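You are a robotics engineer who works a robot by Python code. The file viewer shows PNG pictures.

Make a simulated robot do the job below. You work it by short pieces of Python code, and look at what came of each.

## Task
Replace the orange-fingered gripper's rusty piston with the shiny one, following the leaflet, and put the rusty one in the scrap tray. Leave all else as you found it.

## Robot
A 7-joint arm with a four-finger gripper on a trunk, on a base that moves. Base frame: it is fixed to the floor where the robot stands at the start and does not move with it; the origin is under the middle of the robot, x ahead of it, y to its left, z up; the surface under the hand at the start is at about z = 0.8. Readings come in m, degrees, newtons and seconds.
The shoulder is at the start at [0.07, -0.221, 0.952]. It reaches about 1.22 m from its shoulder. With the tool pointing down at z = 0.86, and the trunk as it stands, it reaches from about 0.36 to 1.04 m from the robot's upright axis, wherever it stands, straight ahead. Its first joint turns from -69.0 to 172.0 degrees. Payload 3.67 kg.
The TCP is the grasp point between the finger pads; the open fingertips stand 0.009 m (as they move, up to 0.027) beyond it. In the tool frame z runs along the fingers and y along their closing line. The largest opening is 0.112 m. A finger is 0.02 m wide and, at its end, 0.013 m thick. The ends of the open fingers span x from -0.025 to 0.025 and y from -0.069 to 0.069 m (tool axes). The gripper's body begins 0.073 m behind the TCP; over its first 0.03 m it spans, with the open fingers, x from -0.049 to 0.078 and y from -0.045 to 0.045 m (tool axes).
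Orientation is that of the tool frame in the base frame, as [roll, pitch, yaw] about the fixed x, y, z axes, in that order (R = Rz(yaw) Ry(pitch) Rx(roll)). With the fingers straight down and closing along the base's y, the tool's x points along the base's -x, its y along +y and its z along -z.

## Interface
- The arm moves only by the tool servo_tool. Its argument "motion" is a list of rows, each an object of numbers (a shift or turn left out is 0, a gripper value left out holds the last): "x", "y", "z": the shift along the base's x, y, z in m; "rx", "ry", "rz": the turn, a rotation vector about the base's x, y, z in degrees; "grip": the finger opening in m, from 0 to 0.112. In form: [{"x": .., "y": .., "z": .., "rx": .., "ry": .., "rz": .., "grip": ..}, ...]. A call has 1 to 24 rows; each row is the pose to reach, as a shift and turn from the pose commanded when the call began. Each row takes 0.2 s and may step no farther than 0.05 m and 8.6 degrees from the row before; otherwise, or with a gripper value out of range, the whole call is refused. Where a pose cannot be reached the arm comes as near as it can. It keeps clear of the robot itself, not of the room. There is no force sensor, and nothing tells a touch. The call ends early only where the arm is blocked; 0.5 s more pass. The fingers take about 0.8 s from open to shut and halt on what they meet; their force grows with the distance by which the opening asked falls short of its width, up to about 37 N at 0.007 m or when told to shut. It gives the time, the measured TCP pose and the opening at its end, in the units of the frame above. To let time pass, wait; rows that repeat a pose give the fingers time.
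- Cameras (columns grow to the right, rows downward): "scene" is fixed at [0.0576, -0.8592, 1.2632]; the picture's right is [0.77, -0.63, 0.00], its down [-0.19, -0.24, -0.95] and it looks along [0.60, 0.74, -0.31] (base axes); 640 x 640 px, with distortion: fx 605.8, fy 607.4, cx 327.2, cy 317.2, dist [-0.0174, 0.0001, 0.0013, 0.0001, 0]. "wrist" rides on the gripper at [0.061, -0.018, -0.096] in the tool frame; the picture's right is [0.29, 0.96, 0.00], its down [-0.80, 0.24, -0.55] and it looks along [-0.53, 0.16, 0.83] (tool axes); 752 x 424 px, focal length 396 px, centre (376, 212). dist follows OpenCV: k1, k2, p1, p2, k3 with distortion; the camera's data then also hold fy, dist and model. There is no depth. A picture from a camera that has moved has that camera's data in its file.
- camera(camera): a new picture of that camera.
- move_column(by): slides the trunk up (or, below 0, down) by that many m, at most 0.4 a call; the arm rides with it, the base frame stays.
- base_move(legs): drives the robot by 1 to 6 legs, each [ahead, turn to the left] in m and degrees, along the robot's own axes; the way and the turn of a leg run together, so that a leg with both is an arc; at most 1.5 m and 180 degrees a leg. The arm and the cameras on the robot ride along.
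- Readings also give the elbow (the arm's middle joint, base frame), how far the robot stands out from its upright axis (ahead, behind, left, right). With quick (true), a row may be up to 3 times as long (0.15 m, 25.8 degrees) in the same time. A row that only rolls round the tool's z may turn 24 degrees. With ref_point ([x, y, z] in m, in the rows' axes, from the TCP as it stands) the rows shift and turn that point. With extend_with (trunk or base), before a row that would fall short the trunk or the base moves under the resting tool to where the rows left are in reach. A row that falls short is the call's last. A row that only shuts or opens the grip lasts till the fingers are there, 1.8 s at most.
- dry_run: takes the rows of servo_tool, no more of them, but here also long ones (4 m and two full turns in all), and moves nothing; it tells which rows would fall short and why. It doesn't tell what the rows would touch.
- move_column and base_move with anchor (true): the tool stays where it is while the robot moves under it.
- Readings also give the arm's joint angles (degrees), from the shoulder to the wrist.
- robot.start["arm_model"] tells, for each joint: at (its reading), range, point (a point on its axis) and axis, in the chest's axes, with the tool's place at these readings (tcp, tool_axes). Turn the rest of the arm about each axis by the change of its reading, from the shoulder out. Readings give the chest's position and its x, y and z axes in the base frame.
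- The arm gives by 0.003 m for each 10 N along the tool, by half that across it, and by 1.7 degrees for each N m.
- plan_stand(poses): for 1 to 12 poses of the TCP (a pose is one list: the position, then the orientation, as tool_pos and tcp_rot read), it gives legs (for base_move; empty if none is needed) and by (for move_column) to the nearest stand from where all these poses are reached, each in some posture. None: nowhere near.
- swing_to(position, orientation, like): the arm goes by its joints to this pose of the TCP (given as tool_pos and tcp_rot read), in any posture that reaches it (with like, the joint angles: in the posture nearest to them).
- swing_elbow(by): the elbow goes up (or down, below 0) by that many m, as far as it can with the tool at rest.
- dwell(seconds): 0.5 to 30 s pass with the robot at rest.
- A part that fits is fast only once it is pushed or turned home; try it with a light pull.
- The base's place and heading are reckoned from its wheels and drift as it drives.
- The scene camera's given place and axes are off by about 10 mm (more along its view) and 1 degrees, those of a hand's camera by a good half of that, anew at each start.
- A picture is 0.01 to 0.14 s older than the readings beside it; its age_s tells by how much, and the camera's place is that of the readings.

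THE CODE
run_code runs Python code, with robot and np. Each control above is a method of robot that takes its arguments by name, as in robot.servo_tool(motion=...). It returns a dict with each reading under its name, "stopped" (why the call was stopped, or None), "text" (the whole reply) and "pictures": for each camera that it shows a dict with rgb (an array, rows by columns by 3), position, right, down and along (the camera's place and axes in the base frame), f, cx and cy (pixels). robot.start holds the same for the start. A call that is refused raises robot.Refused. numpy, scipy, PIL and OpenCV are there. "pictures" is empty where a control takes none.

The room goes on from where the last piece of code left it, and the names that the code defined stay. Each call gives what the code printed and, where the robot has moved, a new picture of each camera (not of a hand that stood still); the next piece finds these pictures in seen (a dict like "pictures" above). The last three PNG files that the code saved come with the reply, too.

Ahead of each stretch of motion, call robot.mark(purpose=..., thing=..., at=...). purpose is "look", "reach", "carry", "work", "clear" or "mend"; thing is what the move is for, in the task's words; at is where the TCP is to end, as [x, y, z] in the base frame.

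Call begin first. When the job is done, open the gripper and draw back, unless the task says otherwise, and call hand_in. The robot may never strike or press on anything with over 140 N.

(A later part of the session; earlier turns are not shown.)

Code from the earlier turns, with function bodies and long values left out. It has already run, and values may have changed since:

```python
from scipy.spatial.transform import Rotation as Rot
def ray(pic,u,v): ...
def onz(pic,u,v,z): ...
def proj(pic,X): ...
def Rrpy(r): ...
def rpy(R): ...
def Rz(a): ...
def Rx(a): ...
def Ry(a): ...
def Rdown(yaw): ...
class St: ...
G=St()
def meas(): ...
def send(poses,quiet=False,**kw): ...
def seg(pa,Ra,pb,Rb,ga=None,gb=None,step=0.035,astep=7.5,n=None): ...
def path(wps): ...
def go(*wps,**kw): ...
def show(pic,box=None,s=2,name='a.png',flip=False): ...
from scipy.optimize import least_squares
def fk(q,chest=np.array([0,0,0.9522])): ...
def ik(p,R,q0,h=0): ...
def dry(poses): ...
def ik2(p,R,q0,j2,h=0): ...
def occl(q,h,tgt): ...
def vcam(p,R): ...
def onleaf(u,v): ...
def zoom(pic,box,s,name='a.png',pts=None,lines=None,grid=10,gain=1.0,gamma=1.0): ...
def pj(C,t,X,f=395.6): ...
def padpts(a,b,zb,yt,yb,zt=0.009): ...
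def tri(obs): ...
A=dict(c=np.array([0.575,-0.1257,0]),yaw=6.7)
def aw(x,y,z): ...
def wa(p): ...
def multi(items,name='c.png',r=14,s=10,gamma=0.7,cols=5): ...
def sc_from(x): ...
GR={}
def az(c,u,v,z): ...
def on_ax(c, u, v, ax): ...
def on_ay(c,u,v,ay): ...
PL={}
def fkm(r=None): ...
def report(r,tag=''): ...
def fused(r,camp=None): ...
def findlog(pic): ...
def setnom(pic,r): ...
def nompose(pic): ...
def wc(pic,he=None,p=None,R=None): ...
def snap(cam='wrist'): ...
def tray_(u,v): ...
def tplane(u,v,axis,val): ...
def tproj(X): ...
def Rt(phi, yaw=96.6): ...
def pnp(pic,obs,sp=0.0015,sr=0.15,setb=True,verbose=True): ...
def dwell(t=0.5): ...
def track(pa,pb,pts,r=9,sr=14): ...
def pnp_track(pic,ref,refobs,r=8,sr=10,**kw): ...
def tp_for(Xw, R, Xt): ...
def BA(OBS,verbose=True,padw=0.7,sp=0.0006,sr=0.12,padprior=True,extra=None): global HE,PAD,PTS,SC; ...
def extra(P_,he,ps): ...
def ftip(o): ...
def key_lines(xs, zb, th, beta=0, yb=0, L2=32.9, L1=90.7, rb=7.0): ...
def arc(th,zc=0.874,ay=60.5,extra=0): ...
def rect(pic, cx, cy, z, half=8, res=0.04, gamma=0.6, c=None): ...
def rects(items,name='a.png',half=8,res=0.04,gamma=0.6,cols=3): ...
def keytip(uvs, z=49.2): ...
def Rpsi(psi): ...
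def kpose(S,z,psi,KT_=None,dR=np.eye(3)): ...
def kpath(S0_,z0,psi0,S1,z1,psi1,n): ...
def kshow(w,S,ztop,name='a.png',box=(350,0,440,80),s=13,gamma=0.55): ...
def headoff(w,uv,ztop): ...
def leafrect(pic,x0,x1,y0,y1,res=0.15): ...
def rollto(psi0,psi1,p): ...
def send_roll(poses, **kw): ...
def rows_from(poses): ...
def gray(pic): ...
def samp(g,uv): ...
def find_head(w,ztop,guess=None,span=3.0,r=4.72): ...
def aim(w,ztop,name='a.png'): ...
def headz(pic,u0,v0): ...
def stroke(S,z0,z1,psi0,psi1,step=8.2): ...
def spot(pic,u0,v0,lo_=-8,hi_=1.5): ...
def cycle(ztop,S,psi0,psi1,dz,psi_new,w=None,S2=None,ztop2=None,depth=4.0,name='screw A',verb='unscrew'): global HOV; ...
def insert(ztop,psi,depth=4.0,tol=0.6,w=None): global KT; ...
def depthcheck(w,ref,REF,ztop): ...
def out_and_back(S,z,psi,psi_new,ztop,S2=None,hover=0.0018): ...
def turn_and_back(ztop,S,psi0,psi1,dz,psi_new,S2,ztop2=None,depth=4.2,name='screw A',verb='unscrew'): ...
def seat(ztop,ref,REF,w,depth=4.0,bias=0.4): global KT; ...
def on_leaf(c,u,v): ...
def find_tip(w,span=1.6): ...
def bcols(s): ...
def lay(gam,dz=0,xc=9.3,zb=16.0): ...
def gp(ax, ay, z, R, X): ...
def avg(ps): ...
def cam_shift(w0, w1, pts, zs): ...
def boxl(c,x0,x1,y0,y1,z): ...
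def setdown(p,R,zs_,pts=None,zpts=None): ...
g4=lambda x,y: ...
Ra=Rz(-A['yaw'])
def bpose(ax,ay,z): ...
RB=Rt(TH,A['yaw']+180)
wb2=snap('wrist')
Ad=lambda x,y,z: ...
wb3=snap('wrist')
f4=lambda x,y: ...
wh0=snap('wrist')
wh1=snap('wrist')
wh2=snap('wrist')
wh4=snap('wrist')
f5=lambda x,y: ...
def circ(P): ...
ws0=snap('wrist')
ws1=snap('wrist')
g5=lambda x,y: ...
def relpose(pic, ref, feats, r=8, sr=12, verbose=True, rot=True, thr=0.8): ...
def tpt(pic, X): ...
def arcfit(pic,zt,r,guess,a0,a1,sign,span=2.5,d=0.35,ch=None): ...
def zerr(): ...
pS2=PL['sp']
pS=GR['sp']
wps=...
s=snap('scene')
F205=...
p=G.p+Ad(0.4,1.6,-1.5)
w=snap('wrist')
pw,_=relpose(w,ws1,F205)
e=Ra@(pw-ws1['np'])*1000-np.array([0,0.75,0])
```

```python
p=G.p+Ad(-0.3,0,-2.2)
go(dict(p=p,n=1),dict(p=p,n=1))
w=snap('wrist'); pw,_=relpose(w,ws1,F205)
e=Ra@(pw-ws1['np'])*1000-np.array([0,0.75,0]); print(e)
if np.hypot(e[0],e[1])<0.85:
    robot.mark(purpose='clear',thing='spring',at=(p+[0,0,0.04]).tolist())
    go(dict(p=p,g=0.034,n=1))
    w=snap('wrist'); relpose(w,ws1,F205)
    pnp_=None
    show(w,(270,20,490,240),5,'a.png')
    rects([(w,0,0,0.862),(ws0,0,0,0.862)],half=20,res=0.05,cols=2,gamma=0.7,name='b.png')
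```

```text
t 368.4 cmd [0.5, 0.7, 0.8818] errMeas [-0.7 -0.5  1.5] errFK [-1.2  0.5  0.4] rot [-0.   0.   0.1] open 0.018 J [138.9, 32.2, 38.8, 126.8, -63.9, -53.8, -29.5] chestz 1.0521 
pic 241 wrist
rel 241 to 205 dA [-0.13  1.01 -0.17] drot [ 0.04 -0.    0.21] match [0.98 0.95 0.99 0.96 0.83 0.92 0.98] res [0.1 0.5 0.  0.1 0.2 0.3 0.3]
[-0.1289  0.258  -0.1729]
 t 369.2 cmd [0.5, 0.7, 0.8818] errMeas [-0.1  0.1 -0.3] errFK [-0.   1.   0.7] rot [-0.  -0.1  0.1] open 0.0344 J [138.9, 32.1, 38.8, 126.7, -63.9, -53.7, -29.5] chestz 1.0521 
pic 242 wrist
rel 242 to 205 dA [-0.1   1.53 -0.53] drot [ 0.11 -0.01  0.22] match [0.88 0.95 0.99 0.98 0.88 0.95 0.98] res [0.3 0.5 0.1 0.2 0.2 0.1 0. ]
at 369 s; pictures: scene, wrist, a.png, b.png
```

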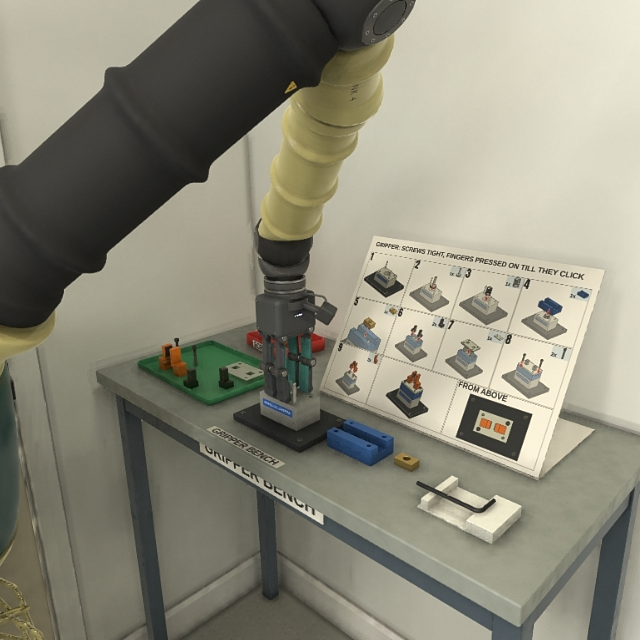

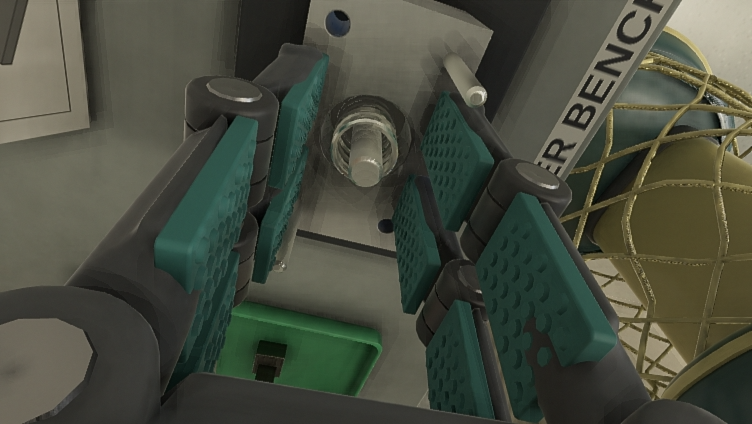

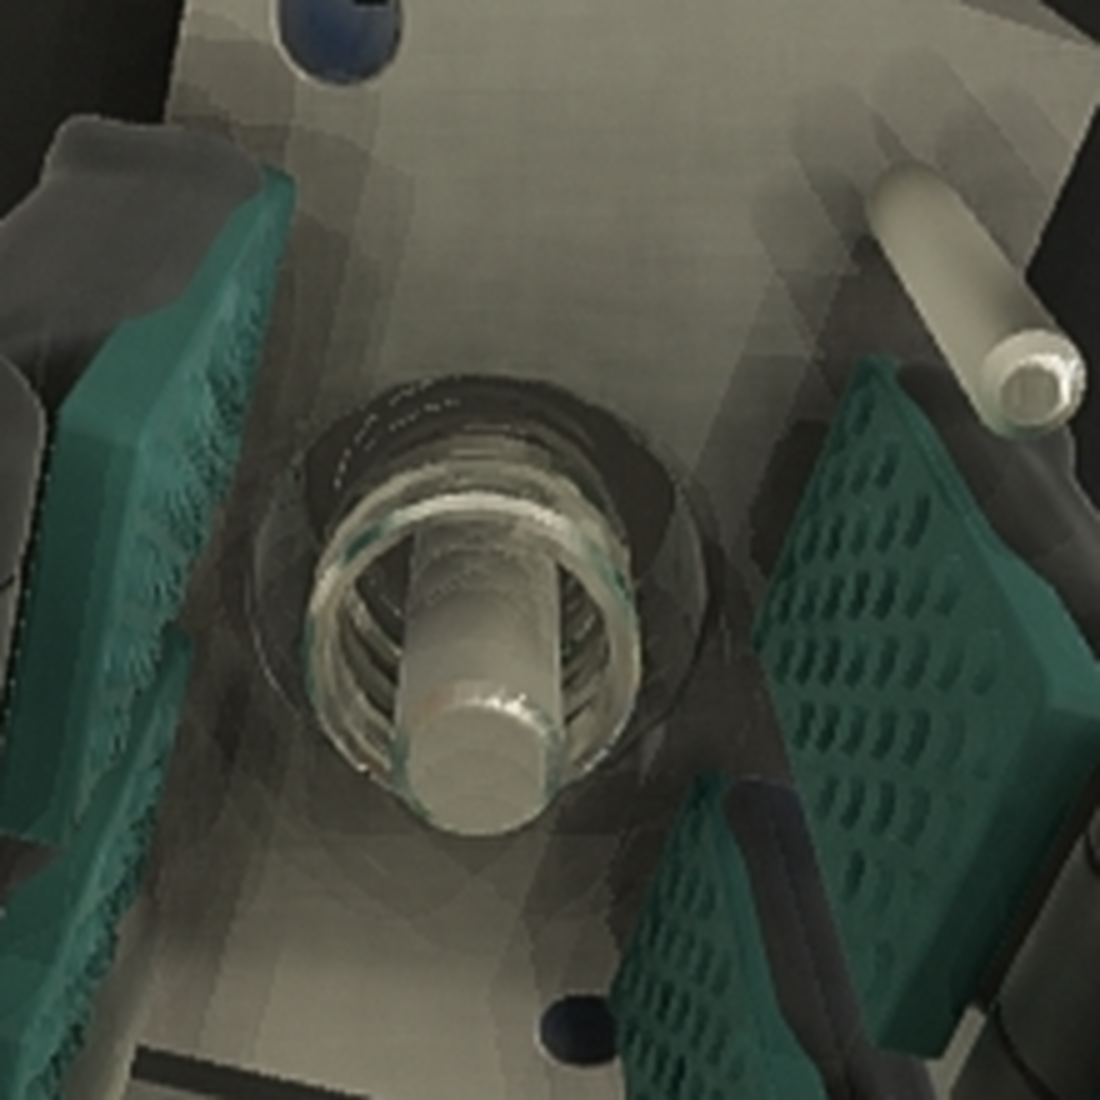

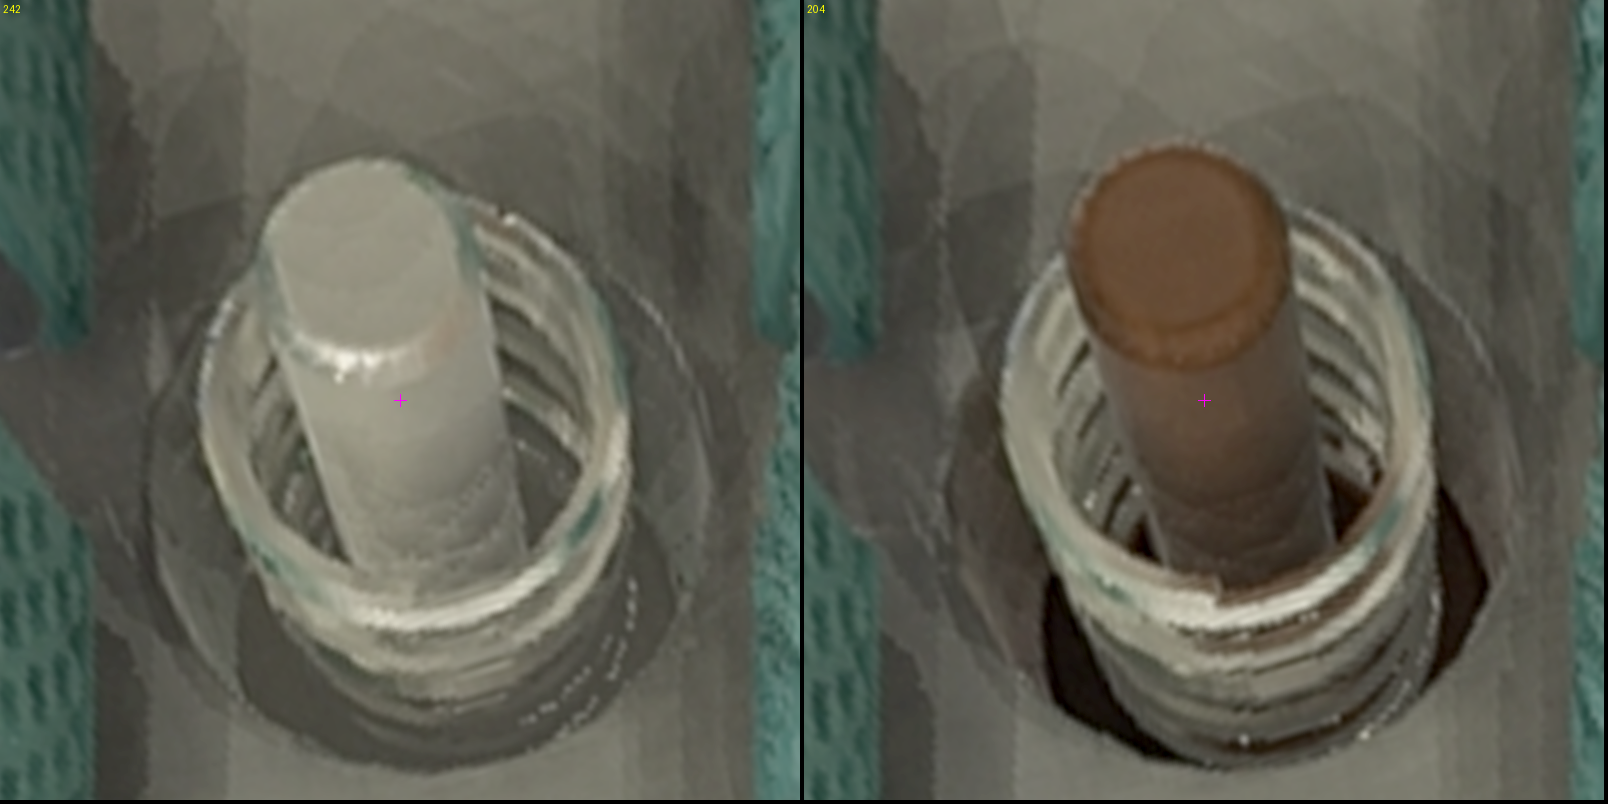

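```python
go(dict(p=G.p+Ad(0,-0.5,38),step=0.013),quiet=True)
pH2=PL['hs']
robot.mark(purpose='reach',thing='blue housing',at=pH2.tolist())
wps=[dict(p=aw(2,-18,0.928),n=1,g=0.066),dict(p=aw(10,-95,0.92),step=0.04),dict(p=aw(14,-132,0.885),n=2),dict(p=pH2+Ad(0,0,24),n=1),dict(p=pH2+Ad(0,0,10),step=0.007)]
print(dry(path(wps))['text'][:0])
go(*wps)
w=snap('wrist')
FH=[((330,38),0.8266),((463,80),0.8266),((286,241),0.8266),((388,263),0.8266),((510,47),0.8266),((401,288),0.8266),((302,267),0.8266),((360,281),0.8266),((451,30),0.8266)]
pw,_=relpose(w,wh4,FH)
print(track(wh2,wh4,[f[0] for f in FH],8,6)-np.c_[[f[0] for f in FH],np.zeros(9)])
```

```text
every row is in reach

 t 372.3 cmd [15.0, -138.0, 0.8443] errMeas [ 1.3 -0.1 -0.3] errFK [1.1 0.1 0.9] rot [0.1 0.  0. ] open 0.0664 J [139.1, 45.2, 29.9, 123.7, -70.6, -56.9, -41.8] chestz 1.0515 
pic 243 wrist
rel 243 to 201 dA [ 1.6  -1.28 10.35] drot [ 0.43 -0.05  0.1 ] match [0.96 0.97 0.96 0.96 0.83 0.88 0.96 0.91 0.98] res [0.7 0.5 0.2 0.2 0.5 0.4 0.2 0.7 0.3]
[[-4.0801 -6.      0.5037]
 [ 0.6262  3.7248  0.7846]
 [-0.4579  4.205   0.9571]
 [-0.236   4.2432  0.9601]
 [ 1.0365  4.8662  0.6701]
 [-6.     -6.      0.1473]
 [-6.      2.8413  0.7202]
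 [ 6.      4.2918  0.7544]
 [ 0.2749  4.7649  0.961 ]]
at 372 s; pictures: scene, wrist
```

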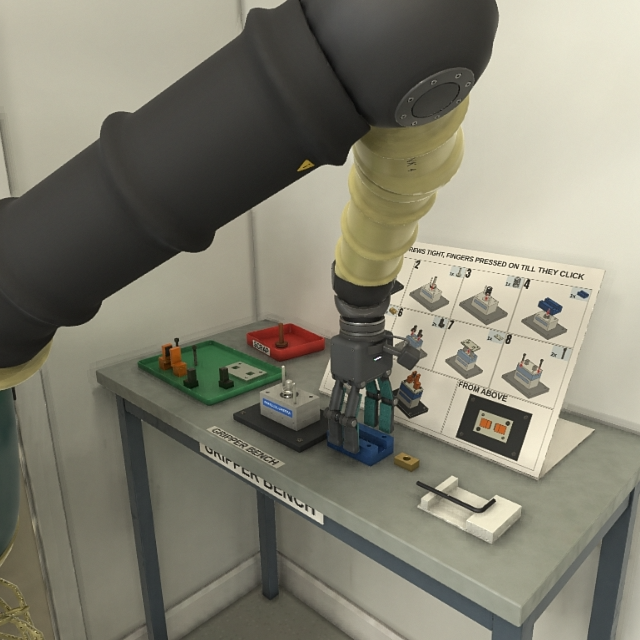

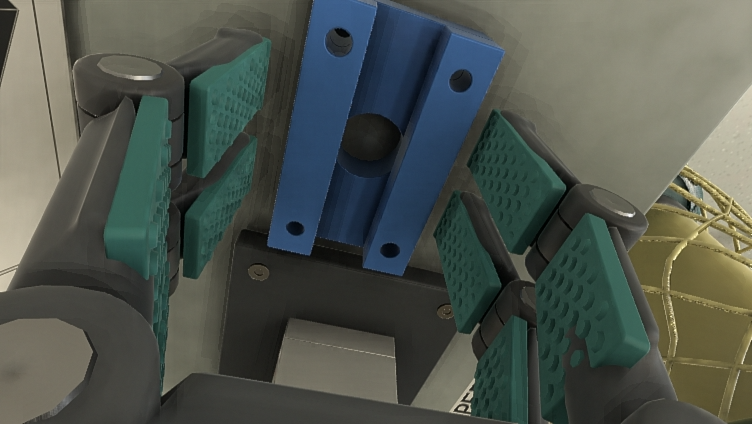

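```python
p=pH2+Ad(-1.0,1.7,0.3)
go(dict(p=p,step=0.005),dict(p=p,g=0.044,n=1))
pH=GR['hs']
robot.mark(purpose='carry',thing='blue housing',at=pH.tolist())
assert 0.050<G.last['opening']<0.054
wps=[dict(p=p+Ad(0,0,10),n=1),dict(p=p+Ad(0,0,45),n=1),dict(p=aw(12,-125,0.92),n=1),dict(p=aw(8,-90,0.936),n=1),dict(p=aw(1,-12,0.936),step=0.04),dict(p=pH+Ad(0,0,45),n=1),dict(p=pH+Ad(0,0,37),step=0.004)]
print(dry(path(wps))['text'][:0])
go(*wps)
w=snap('wrist'); s=snap('scene')
hp=[f[0] for f in FH]
t=track(wh2,w,hp,8,8); print(t-np.c_[hp,np.zeros(9)])
F195=[((115,89),0.806),((127,104),0.803),((466,17),0.853),((380,298),0.812),((222,302),0.8105),((216,356),0.8105),((270,352),0.84),((590,30),0.8006),((552,90),0.8006),((66,47),0.86)]
for k in ('bp','bR'): wh2.pop(k,None)
relpose(w,wh2,F195)
show(w,None,2,'a.png')
zoom(s,(240,340,340,430),10,'c.png',gamma=0.8,grid=5)
```

```text
t 374.0 cmd [14.0, -136.3, 0.8346] errMeas [ 1.7  0.2 -0.3] errFK [1.3 0.1 0.3] rot [0. 0. 0.] open 0.0523 J [138.3, 44.7, 29.5, 123.9, -71.5, -55.8, -41.0] chestz 1.0515 
every row is in reach

 t 376.3 cmd [0.4, 0.3, 0.924] errMeas [-0.6 -0.7  0.7] errFK [-0.8  1.7  0.5] rot [ 0.1 -0.   0.1] open 0.0523 J [141.9, 33.5, 40.8, 126.0, -59.9, -57.6, -31.9] chestz 1.0518 
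pic 244 wrist
pic 245 scene
[[ 0.5752 -1.8625  0.8425]
 [ 1.787  -1.178   0.8999]
 [-0.5291 -0.6798  0.9462]
 [ 0.1796 -0.0604  0.9697]
 [ 2.2453 -1.0711  0.8033]
 [-0.0082 -0.1617  0.9796]
 [ 8.     -6.5131  0.8022]
 [-8.     -8.      0.5803]
 [ 2.16   -1.2401  0.9691]]
rel 244 to 195 dA [0.   0.71 6.19] drot [0.36 0.26 0.11] match [0.72 0.94 0.88 0.78 0.97 0.98 0.96 0.98 0.95 0.98] res [4.7 0.1 0.4 0.1 0.2 0.3 0.2 0.3]
at 376 s; pictures: scene, wrist, a.png, c.png
```

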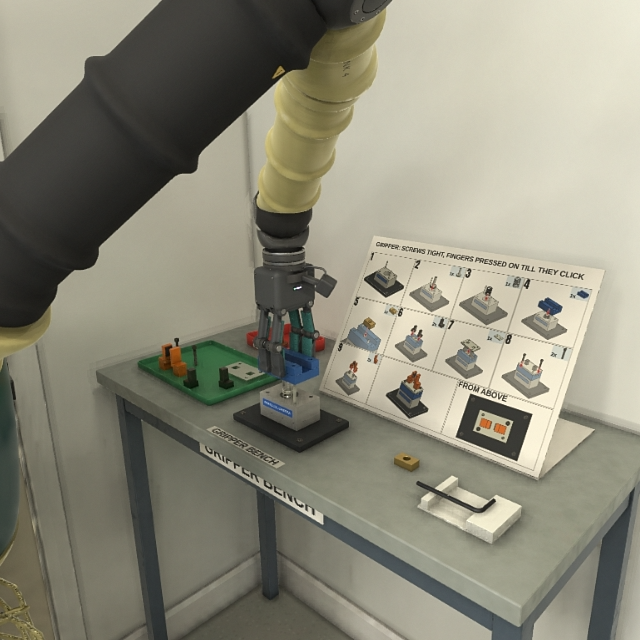

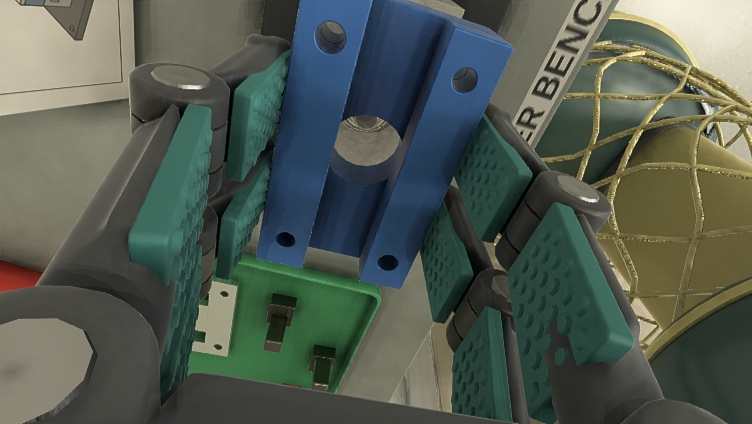

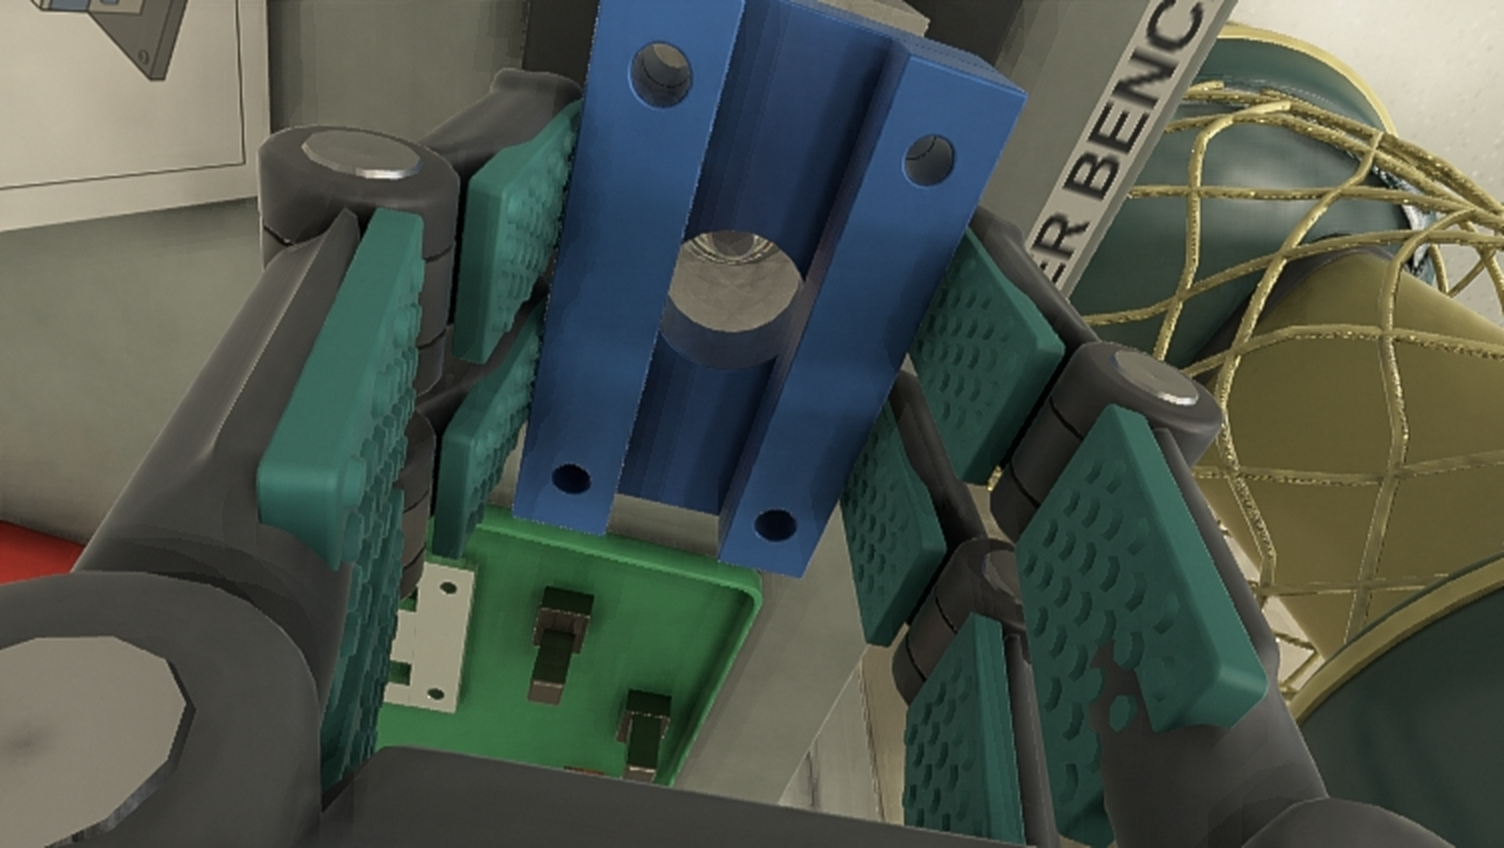

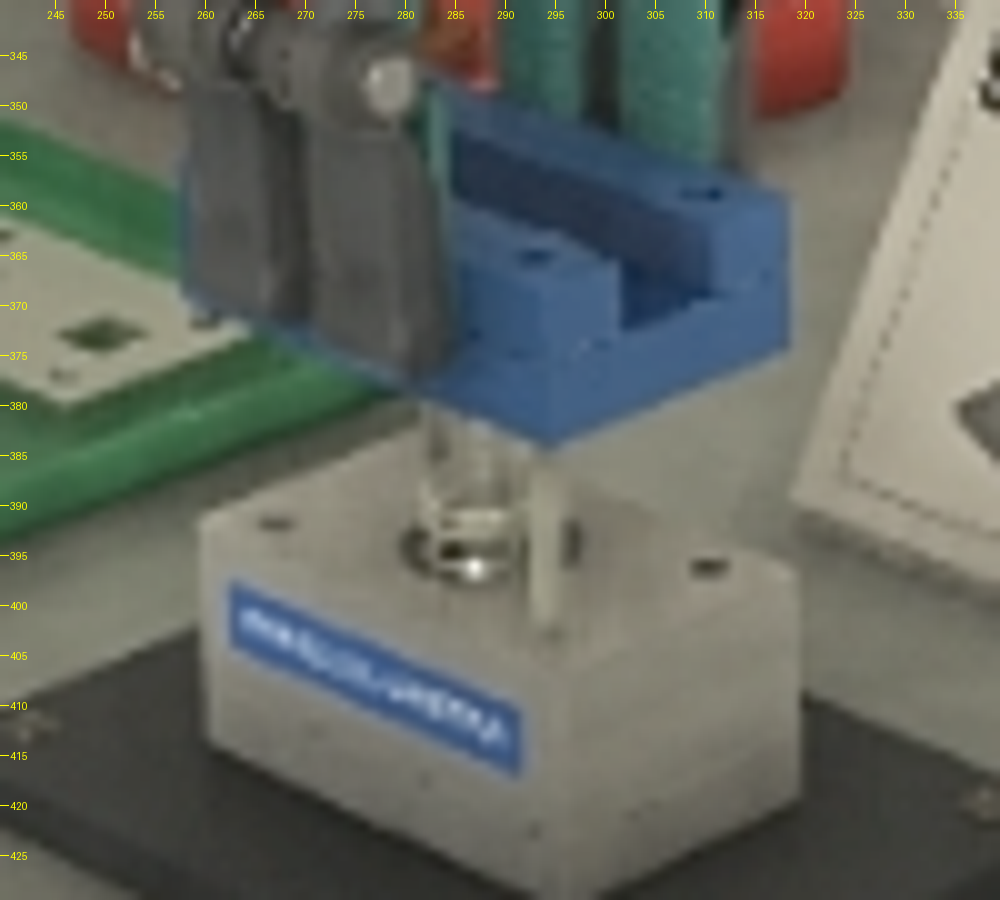

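```python
def inhand(pic,ref,feats,r=8,sr=8,thr=0.83,verbose=True,sig=(3,0.15,3),sigr=(0.15,1.0,0.3)):
    # feats: ((u,v),tool z in mm) on the held part in ref. returns map X_ref(tool mm)->X_pic(tool mm)
    uv=np.array([f[0] for f in feats],float); X=np.array([tplane(u,v,2,z/1000) for (u,v),z in feats])
    t=track(ref,pic,[tuple(a) for a in uv],r,sr); ok=t[:,2]>thr; c0=X.mean(0)
    T=lambda x,Y: Rot.from_rotvec(x[:3],degrees=True).apply(np.array(Y,float)-c0)+c0+x[3:]
    s=least_squares(lambda x: np.r_[((tproj(T(x,X[ok]))-t[ok,:2])/0.25).ravel(),x[:3]/np.array(sigr),x[3:]/np.array(sig)],np.zeros(6),loss='soft_l1',f_scale=2)
    if verbose: print('inhand rot',s.x[:3].round(2),'t',s.x[3:].round(2),'match',t[:,2].round(2),'res',np.round(np.abs(s.fun[:-6]*0.25).reshape(-1,2).max(1),1))
    return lambda Y: T(s.x,Y)
FHt=[(uv,8.0) for uv in [(330,38),(463,80),(286,241),(388,263),(510,47),(401,288),(451,30)]]+[((366,185),19.0),((345,122),19)]
w244=G.pics[244]
Th=inhand(w244,wh2,FHt,thr=0.79)
HB=np.array([[32,17.6,34],[-32,-17.6,34],[0,0,34]],float)
def herr(w,Th,ref,pts_):
    return np.array([tpt(w,Th(X))-tpt(ref,X) for X in pts_])*[1,1,1000]
print(herr(w244,Th,wh2,HB).round(2))
# where the dowels sat in their holes in the reference: compare lifts
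for q in (wh0,wh1,G.pics[193]): relpose(q,wh2,F195)
```

```text
inhand rot [0.08 0.22 0.23] t [ 0.54 -0.03 -0.69] match [0.84 0.9  0.95 0.97 0.8  0.98 0.97 0.79 0.59] res [0.1 0.3 0.2 0.2 0.1 0.2 0.2 1.1]
[[-0.13  0.3   6.84]
 [ 0.01  0.23  6.89]
 [-0.06  0.26  6.86]]
rel 191 to 195 dA [  0.16   1.64 -28.89] drot [-0.79  0.01  0.23] match [0.45 0.44 0.76 0.93 0.92 0.3  0.82 0.91 0.88 0.81] res [ 1.7  1.5 11.7  0.2  0.1  0.2]
rel 192 to 195 dA [  3.41   1.52 -29.33] drot [-0.38  1.32  0.48] match [0.8  0.8  0.72 0.94 0.95 0.28 0.91 0.93 0.89 0.96] res [ 1.9  2.1  3.2  0.3 11.3  0.4  0.5  6.4]
rel 193 to 195 dA [  0.24   1.44 -21.22] drot [-0.56 -0.31  0.02] match [0.8  0.81 0.81 0.93 0.97 0.32 0.93 0.95 0.93 0.96] res [4.1 0.4 0.3 0.3 0.4 0.4 0.4 3.5]
at 376 s; pictures: none, as the robot has not moved
```

```python
pH1=pH+Ad(0,-0.2,0)
go(dict(p=pH1+Ad(0,0,28),step=0.0018))
w=snap('wrist'); relpose(w,wh2,F195); Th=inhand(w,wh2,FHt,thr=0.79); print(herr(w,Th,wh2,HB).round(2),zerr())
```

```text
t 377.7 cmd [0.4, 0.1, 0.915] errMeas [ 1.4  0.5 -1.4] errFK [-0.7  1.7 -0.5] rot [0.1 0.  0. ] open 0.0523 J [141.3, 33.1, 40.2, 126.2, -60.7, -56.6, -31.4] chestz 1.0518 
pic 246 wrist
rel 246 to 195 dA [ 0.06  0.88 -3.07] drot [0.08 0.03 0.18] match [0.96 0.79 0.99 0.96 0.92 0.93 0.94 0.99 0.98 0.98] res [0.3 0.2 0.4 0.2 0.1 0.2 0.2 0.2 0.3]
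inhand rot [0.11 0.17 0.23] t [ 0.51 -0.01 -0.65] match [0.84 0.92 0.95 0.97 0.83 0.99 0.97 0.8  0.67] res [0.1 0.3 0.2 0.  0.1 0.1 0.2 0.7]
[[ 0.1   0.34 -2.4 ]
 [ 0.15  0.31 -2.46]
 [ 0.13  0.32 -2.43]] (np.float64(-1.4000000000000679), np.float64(-0.5050967183000132))
at 378 s; pictures: scene, wrist
```

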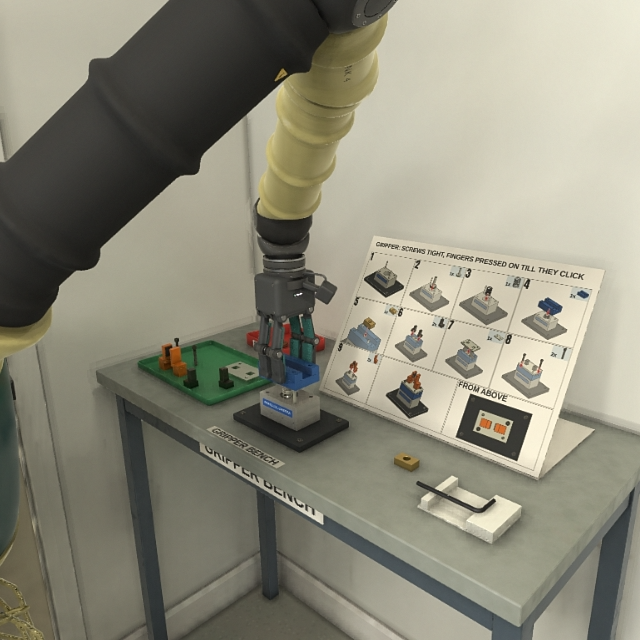

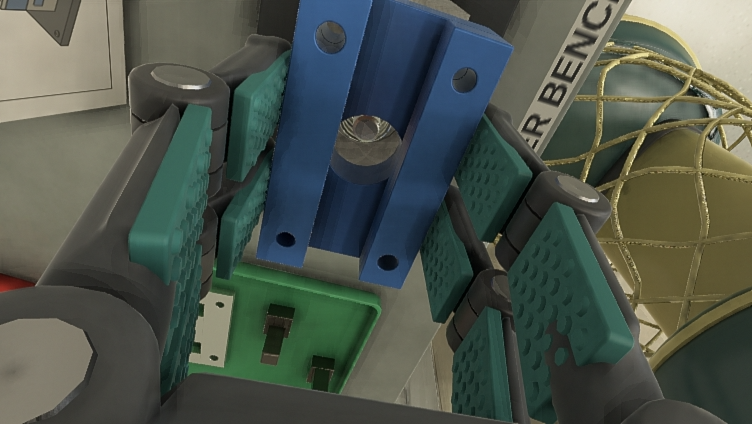

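```python
pH1=pH1+Ad(0,-0.3,0)
go(dict(p=pH1+Ad(0,0,12),step=0.004),dict(p=pH1+Ad(0,0,6),step=0.002))
print(zerr())
if max(zerr())<2.0:
    go(dict(p=pH1+Ad(0,0,-2.2),step=0.0021))
w=snap('wrist'); s=snap('scene'); print(zerr())
show(w,(200,0,600,330),3,'a.png')
zoom(s,(240,340,340,430),10,'c.png',gamma=0.8,grid=5)
```

```text
t 379.6 cmd [0.4, -0.2, 0.893] errMeas [-0.8  1.3 -1.2] errFK [-0.6  1.   0.6] rot [0.3 0.2 0.1] open 0.0523 J [139.6, 32.8, 39.4, 126.5, -62.6, -54.9, -30.5] chestz 1.0522 
(np.float64(-1.1999999999999789), np.float64(0.5524327546848617))
 t 380.7 cmd [0.4, -0.2, 0.8848] errMeas [-0.1  0.7  0.8] errFK [-0.1  1.9  2. ] rot [0.1 0.  0.1] open 0.0523 J [139.2, 32.3, 39.0, 126.6, -63.3, -54.1, -30.0] chestz 1.0525 
pic 247 wrist
pic 248 scene
(np.float64(0.8000000000000229), np.float64(2.0024988658273735))
at 381 s; pictures: scene, wrist, a.png, c.png
```

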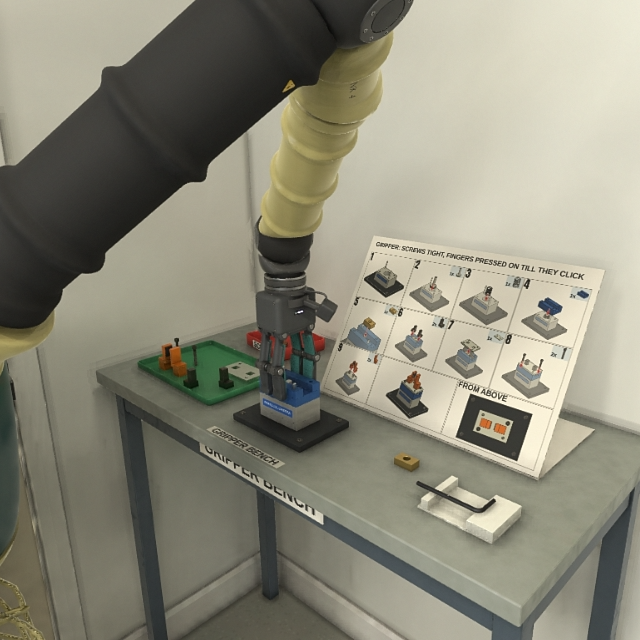

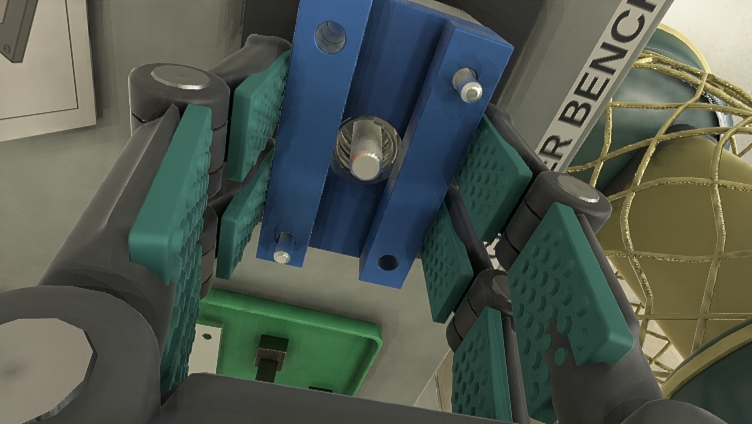

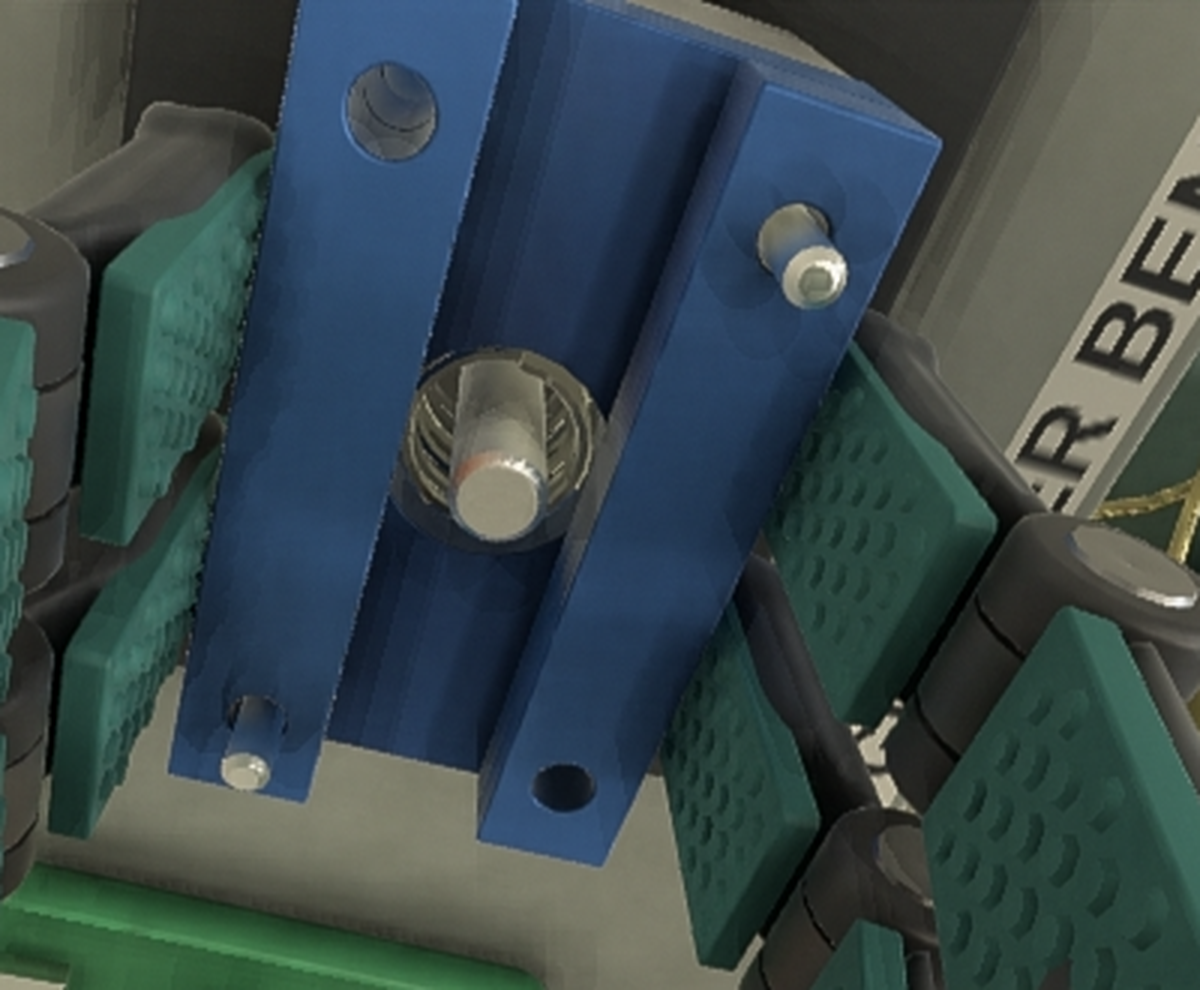

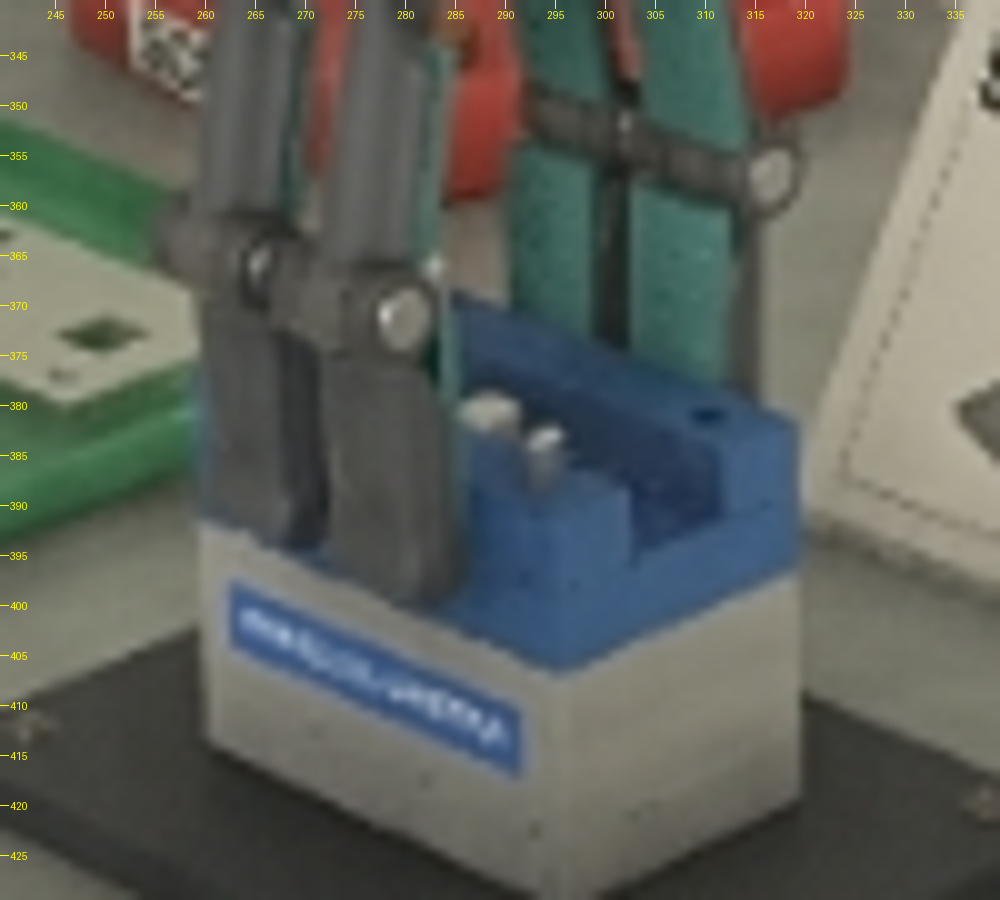

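```python
p=pH1+Ad(0,0,-1.2)
robot.mark(purpose='clear',thing='blue housing',at=(p+[0,0,0.04]).tolist())
go(dict(p=p,g=0.066,n=1))
wh5=snap('wrist')
go(dict(p=p+Ad(0,0,34),step=0.017),quiet=True)
pBr2=PL['br']
robot.mark(purpose='reach',thing='brass block',at=pBr2.tolist())
wps=[dict(p=aw(2,-14,0.94),R=Rt(2,A['yaw']+97),n=1),dict(p=aw(14,-120,0.94),R=Rt(20,A['yaw']+140),astep=8.3,g=0.039),dict(p=pBr2+Ad(-1,6,45),R=Rt(32,A['yaw']+176),astep=8.3),dict(p=pBr2+Ad(0,0,24),R=RB,n=1),dict(p=pBr2+Ad(0,0,10),step=0.007)]
print(dry(path(wps))['text'][:0])
go(*wps)
w=snap('wrist')
FB=[((313.5,163.5),0.8101),((397.5,185),0.8101),((385,235.5),0.8101),((301.5,216),0.8101),((350,200),0.8101),((699,26),0.82),((745,90),0.803),((683,283),0.8167),((697,329),0.8215)]
relpose(w,wb3,FB)
show(w,(250,110,450,290),5,'a.png'); show(wh5,(200,0,600,330),3,'b.png')
```

```text
t 381.3 cmd [0.4, -0.2, 0.8858] errMeas [ 0.3  0.5 -0.8] errFK [ 0.3  0.9 -1. ] rot [0.1 0.  0. ] open 0.0657 J [139.1, 32.3, 38.8, 126.6, -63.5, -53.9, -29.9] chestz 1.0522 
pic 249 wrist
every row is in reach

 t 385.8 cmd [28.2784, -214.9, 0.8523] errMeas [-0.5 -0.3 -0.5] errFK [-1.1  1.   0.9] rot [ 0.2  0.1 -0.2] open 0.0391 J [147.4, 66.6, 22.0, 135.0, -118.2, -48.4, -113.0] chestz 1.0513 
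pic 250 wrist
rel 250 to 188 dA [-1.15 -0.37 10.1 ] drot [ 0.17 -0.14 -0.09] match [0.96 0.87 0.82 0.9  0.83 0.9  0.98 0.95 0.99] res [ 0.9  0.5  0.3  0.1 11.1  0.6  0.5  0.5  0.9]
at 386 s; pictures: scene, wrist, a.png, b.png
```

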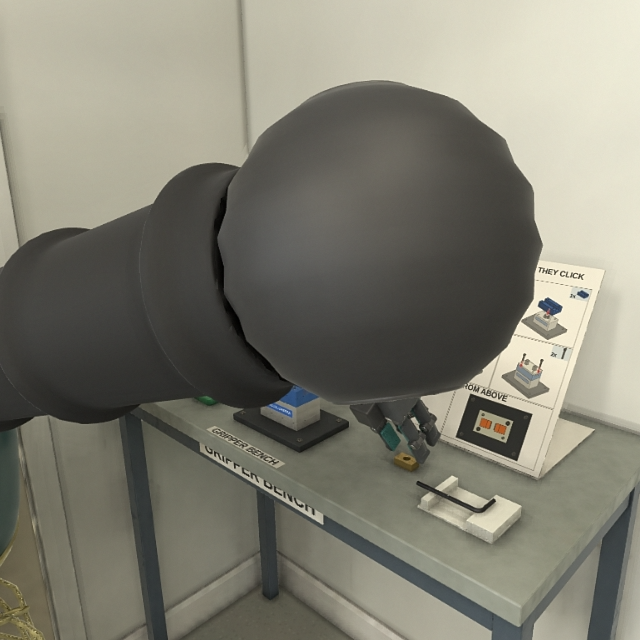

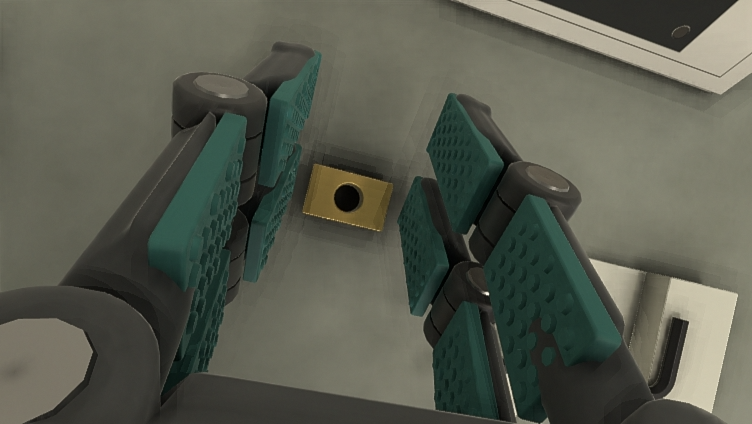

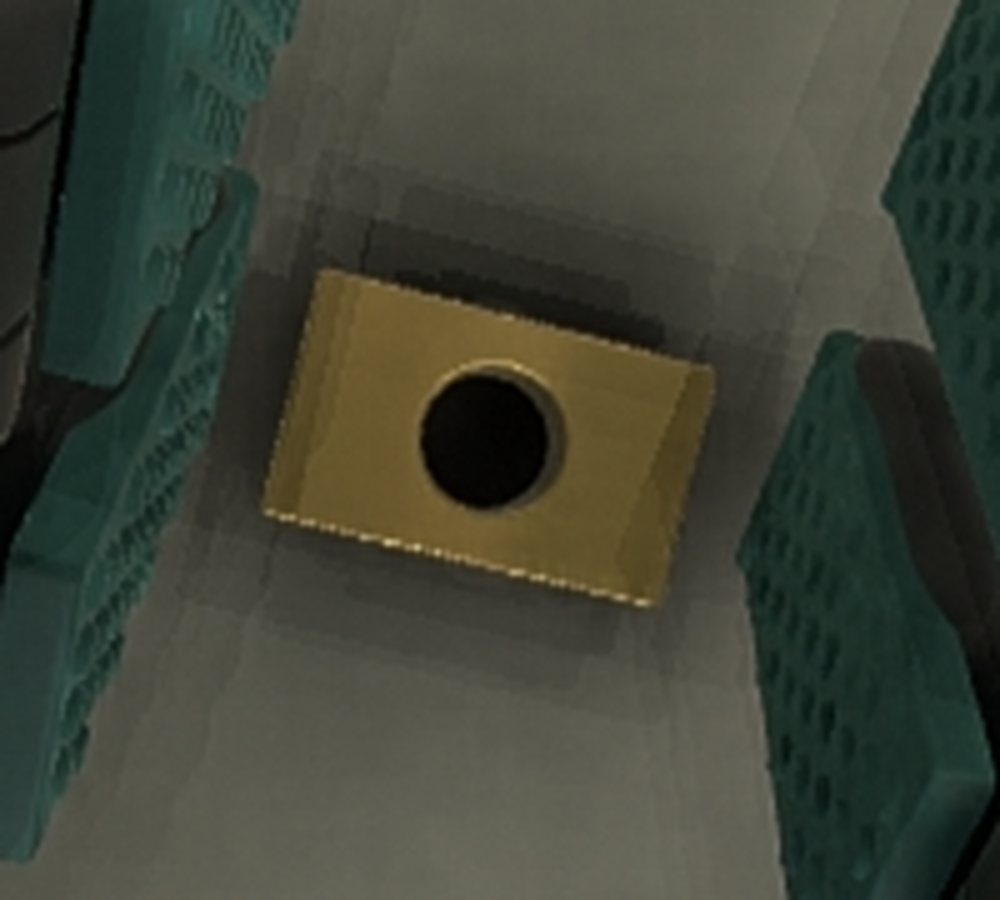

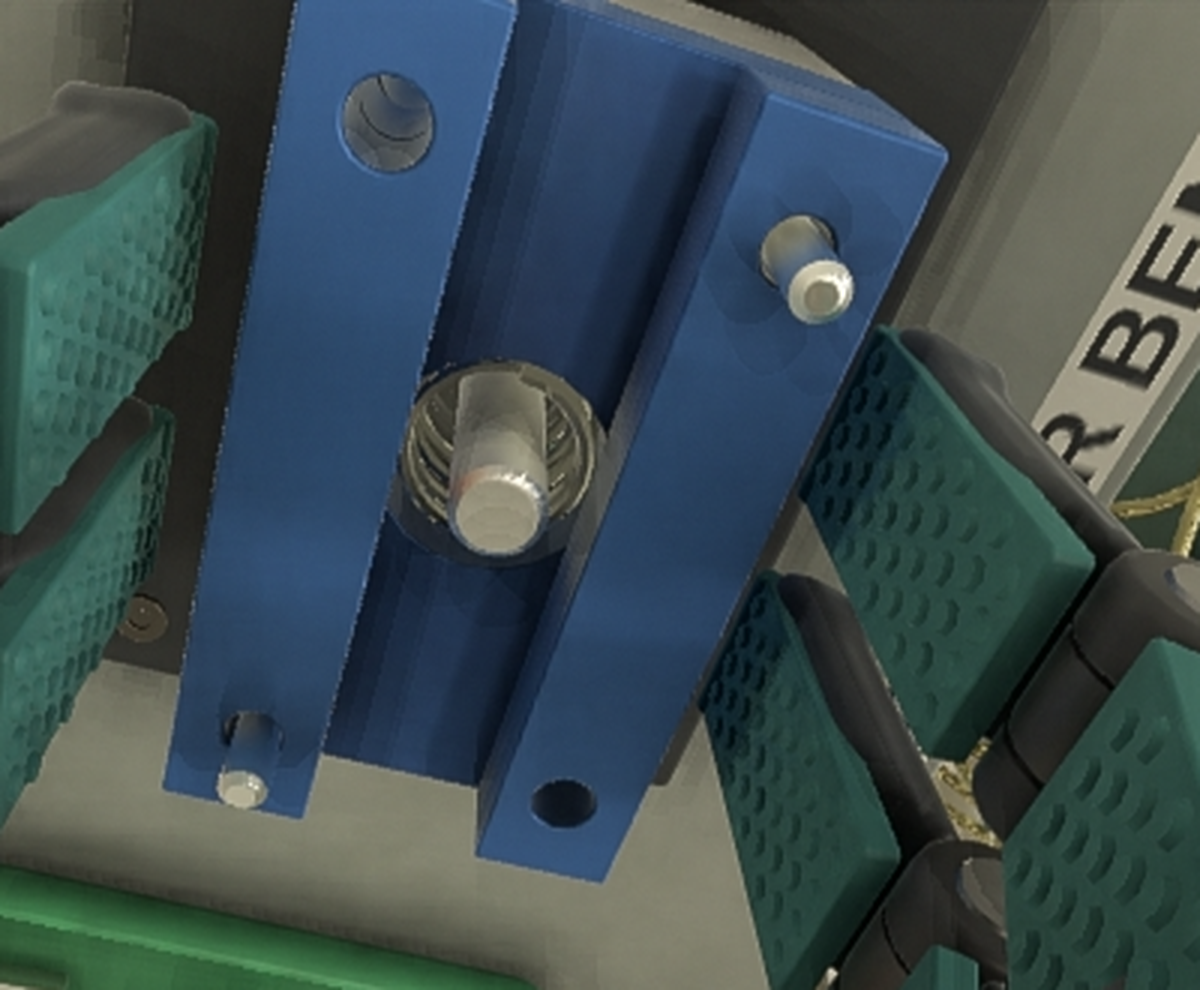

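```python
p=pBr2+Ad(0.8,-0.2,0.2)
go(dict(p=p,step=0.005),dict(p=p,g=0.024,n=1))
assert 0.029<G.last['opening']<0.032
pBr=GR['br']
robot.mark(purpose='carry',thing='brass block',at=pBr.tolist())
wps=[dict(p=p+Ad(0,0,10),n=1),dict(p=p+Ad(-2,12,45),n=1),dict(p=pBr+Ad(12,-100,26),step=0.04),dict(p=pBr+Ad(2,-20,34),step=0.04),dict(p=pBr+Ad(0,-2,27),n=1),dict(p=pBr+Ad(0,0,19),n=1),dict(p=pBr+Ad(0,0,14),n=1)]
print(dry(path(wps))['text'][:0])
go(*wps)
w=snap('wrist')
show(w,(250,110,450,290),5,'a.png'); show(wb2,None,1,'b.png')
```

```text
t 387.2 cmd [29.0784, -215.1, 0.8425] errMeas [-0.6 -1.   0.3] errFK [-0.3 -0.5  1.5] rot [-0.2 -0.4 -0.2] open 0.0307 J [146.1, 66.5, 21.9, 134.9, -120.6, -48.0, -111.7] chestz 1.0513 
every row is in reach

 t 389.9 cmd [3.2784, 0.1, 0.9229] errMeas [-1.7  0.6 -0.6] errFK [-1.5  1.6 -1.5] rot [0.  0.2 0.1] open 0.0307 J [141.5, 39.7, 42.2, 142.2, -112.5, -53.8, -82.0] chestz 1.0539 
pic 251 wrist
at 390 s; pictures: scene, wrist, a.png, b.png
```

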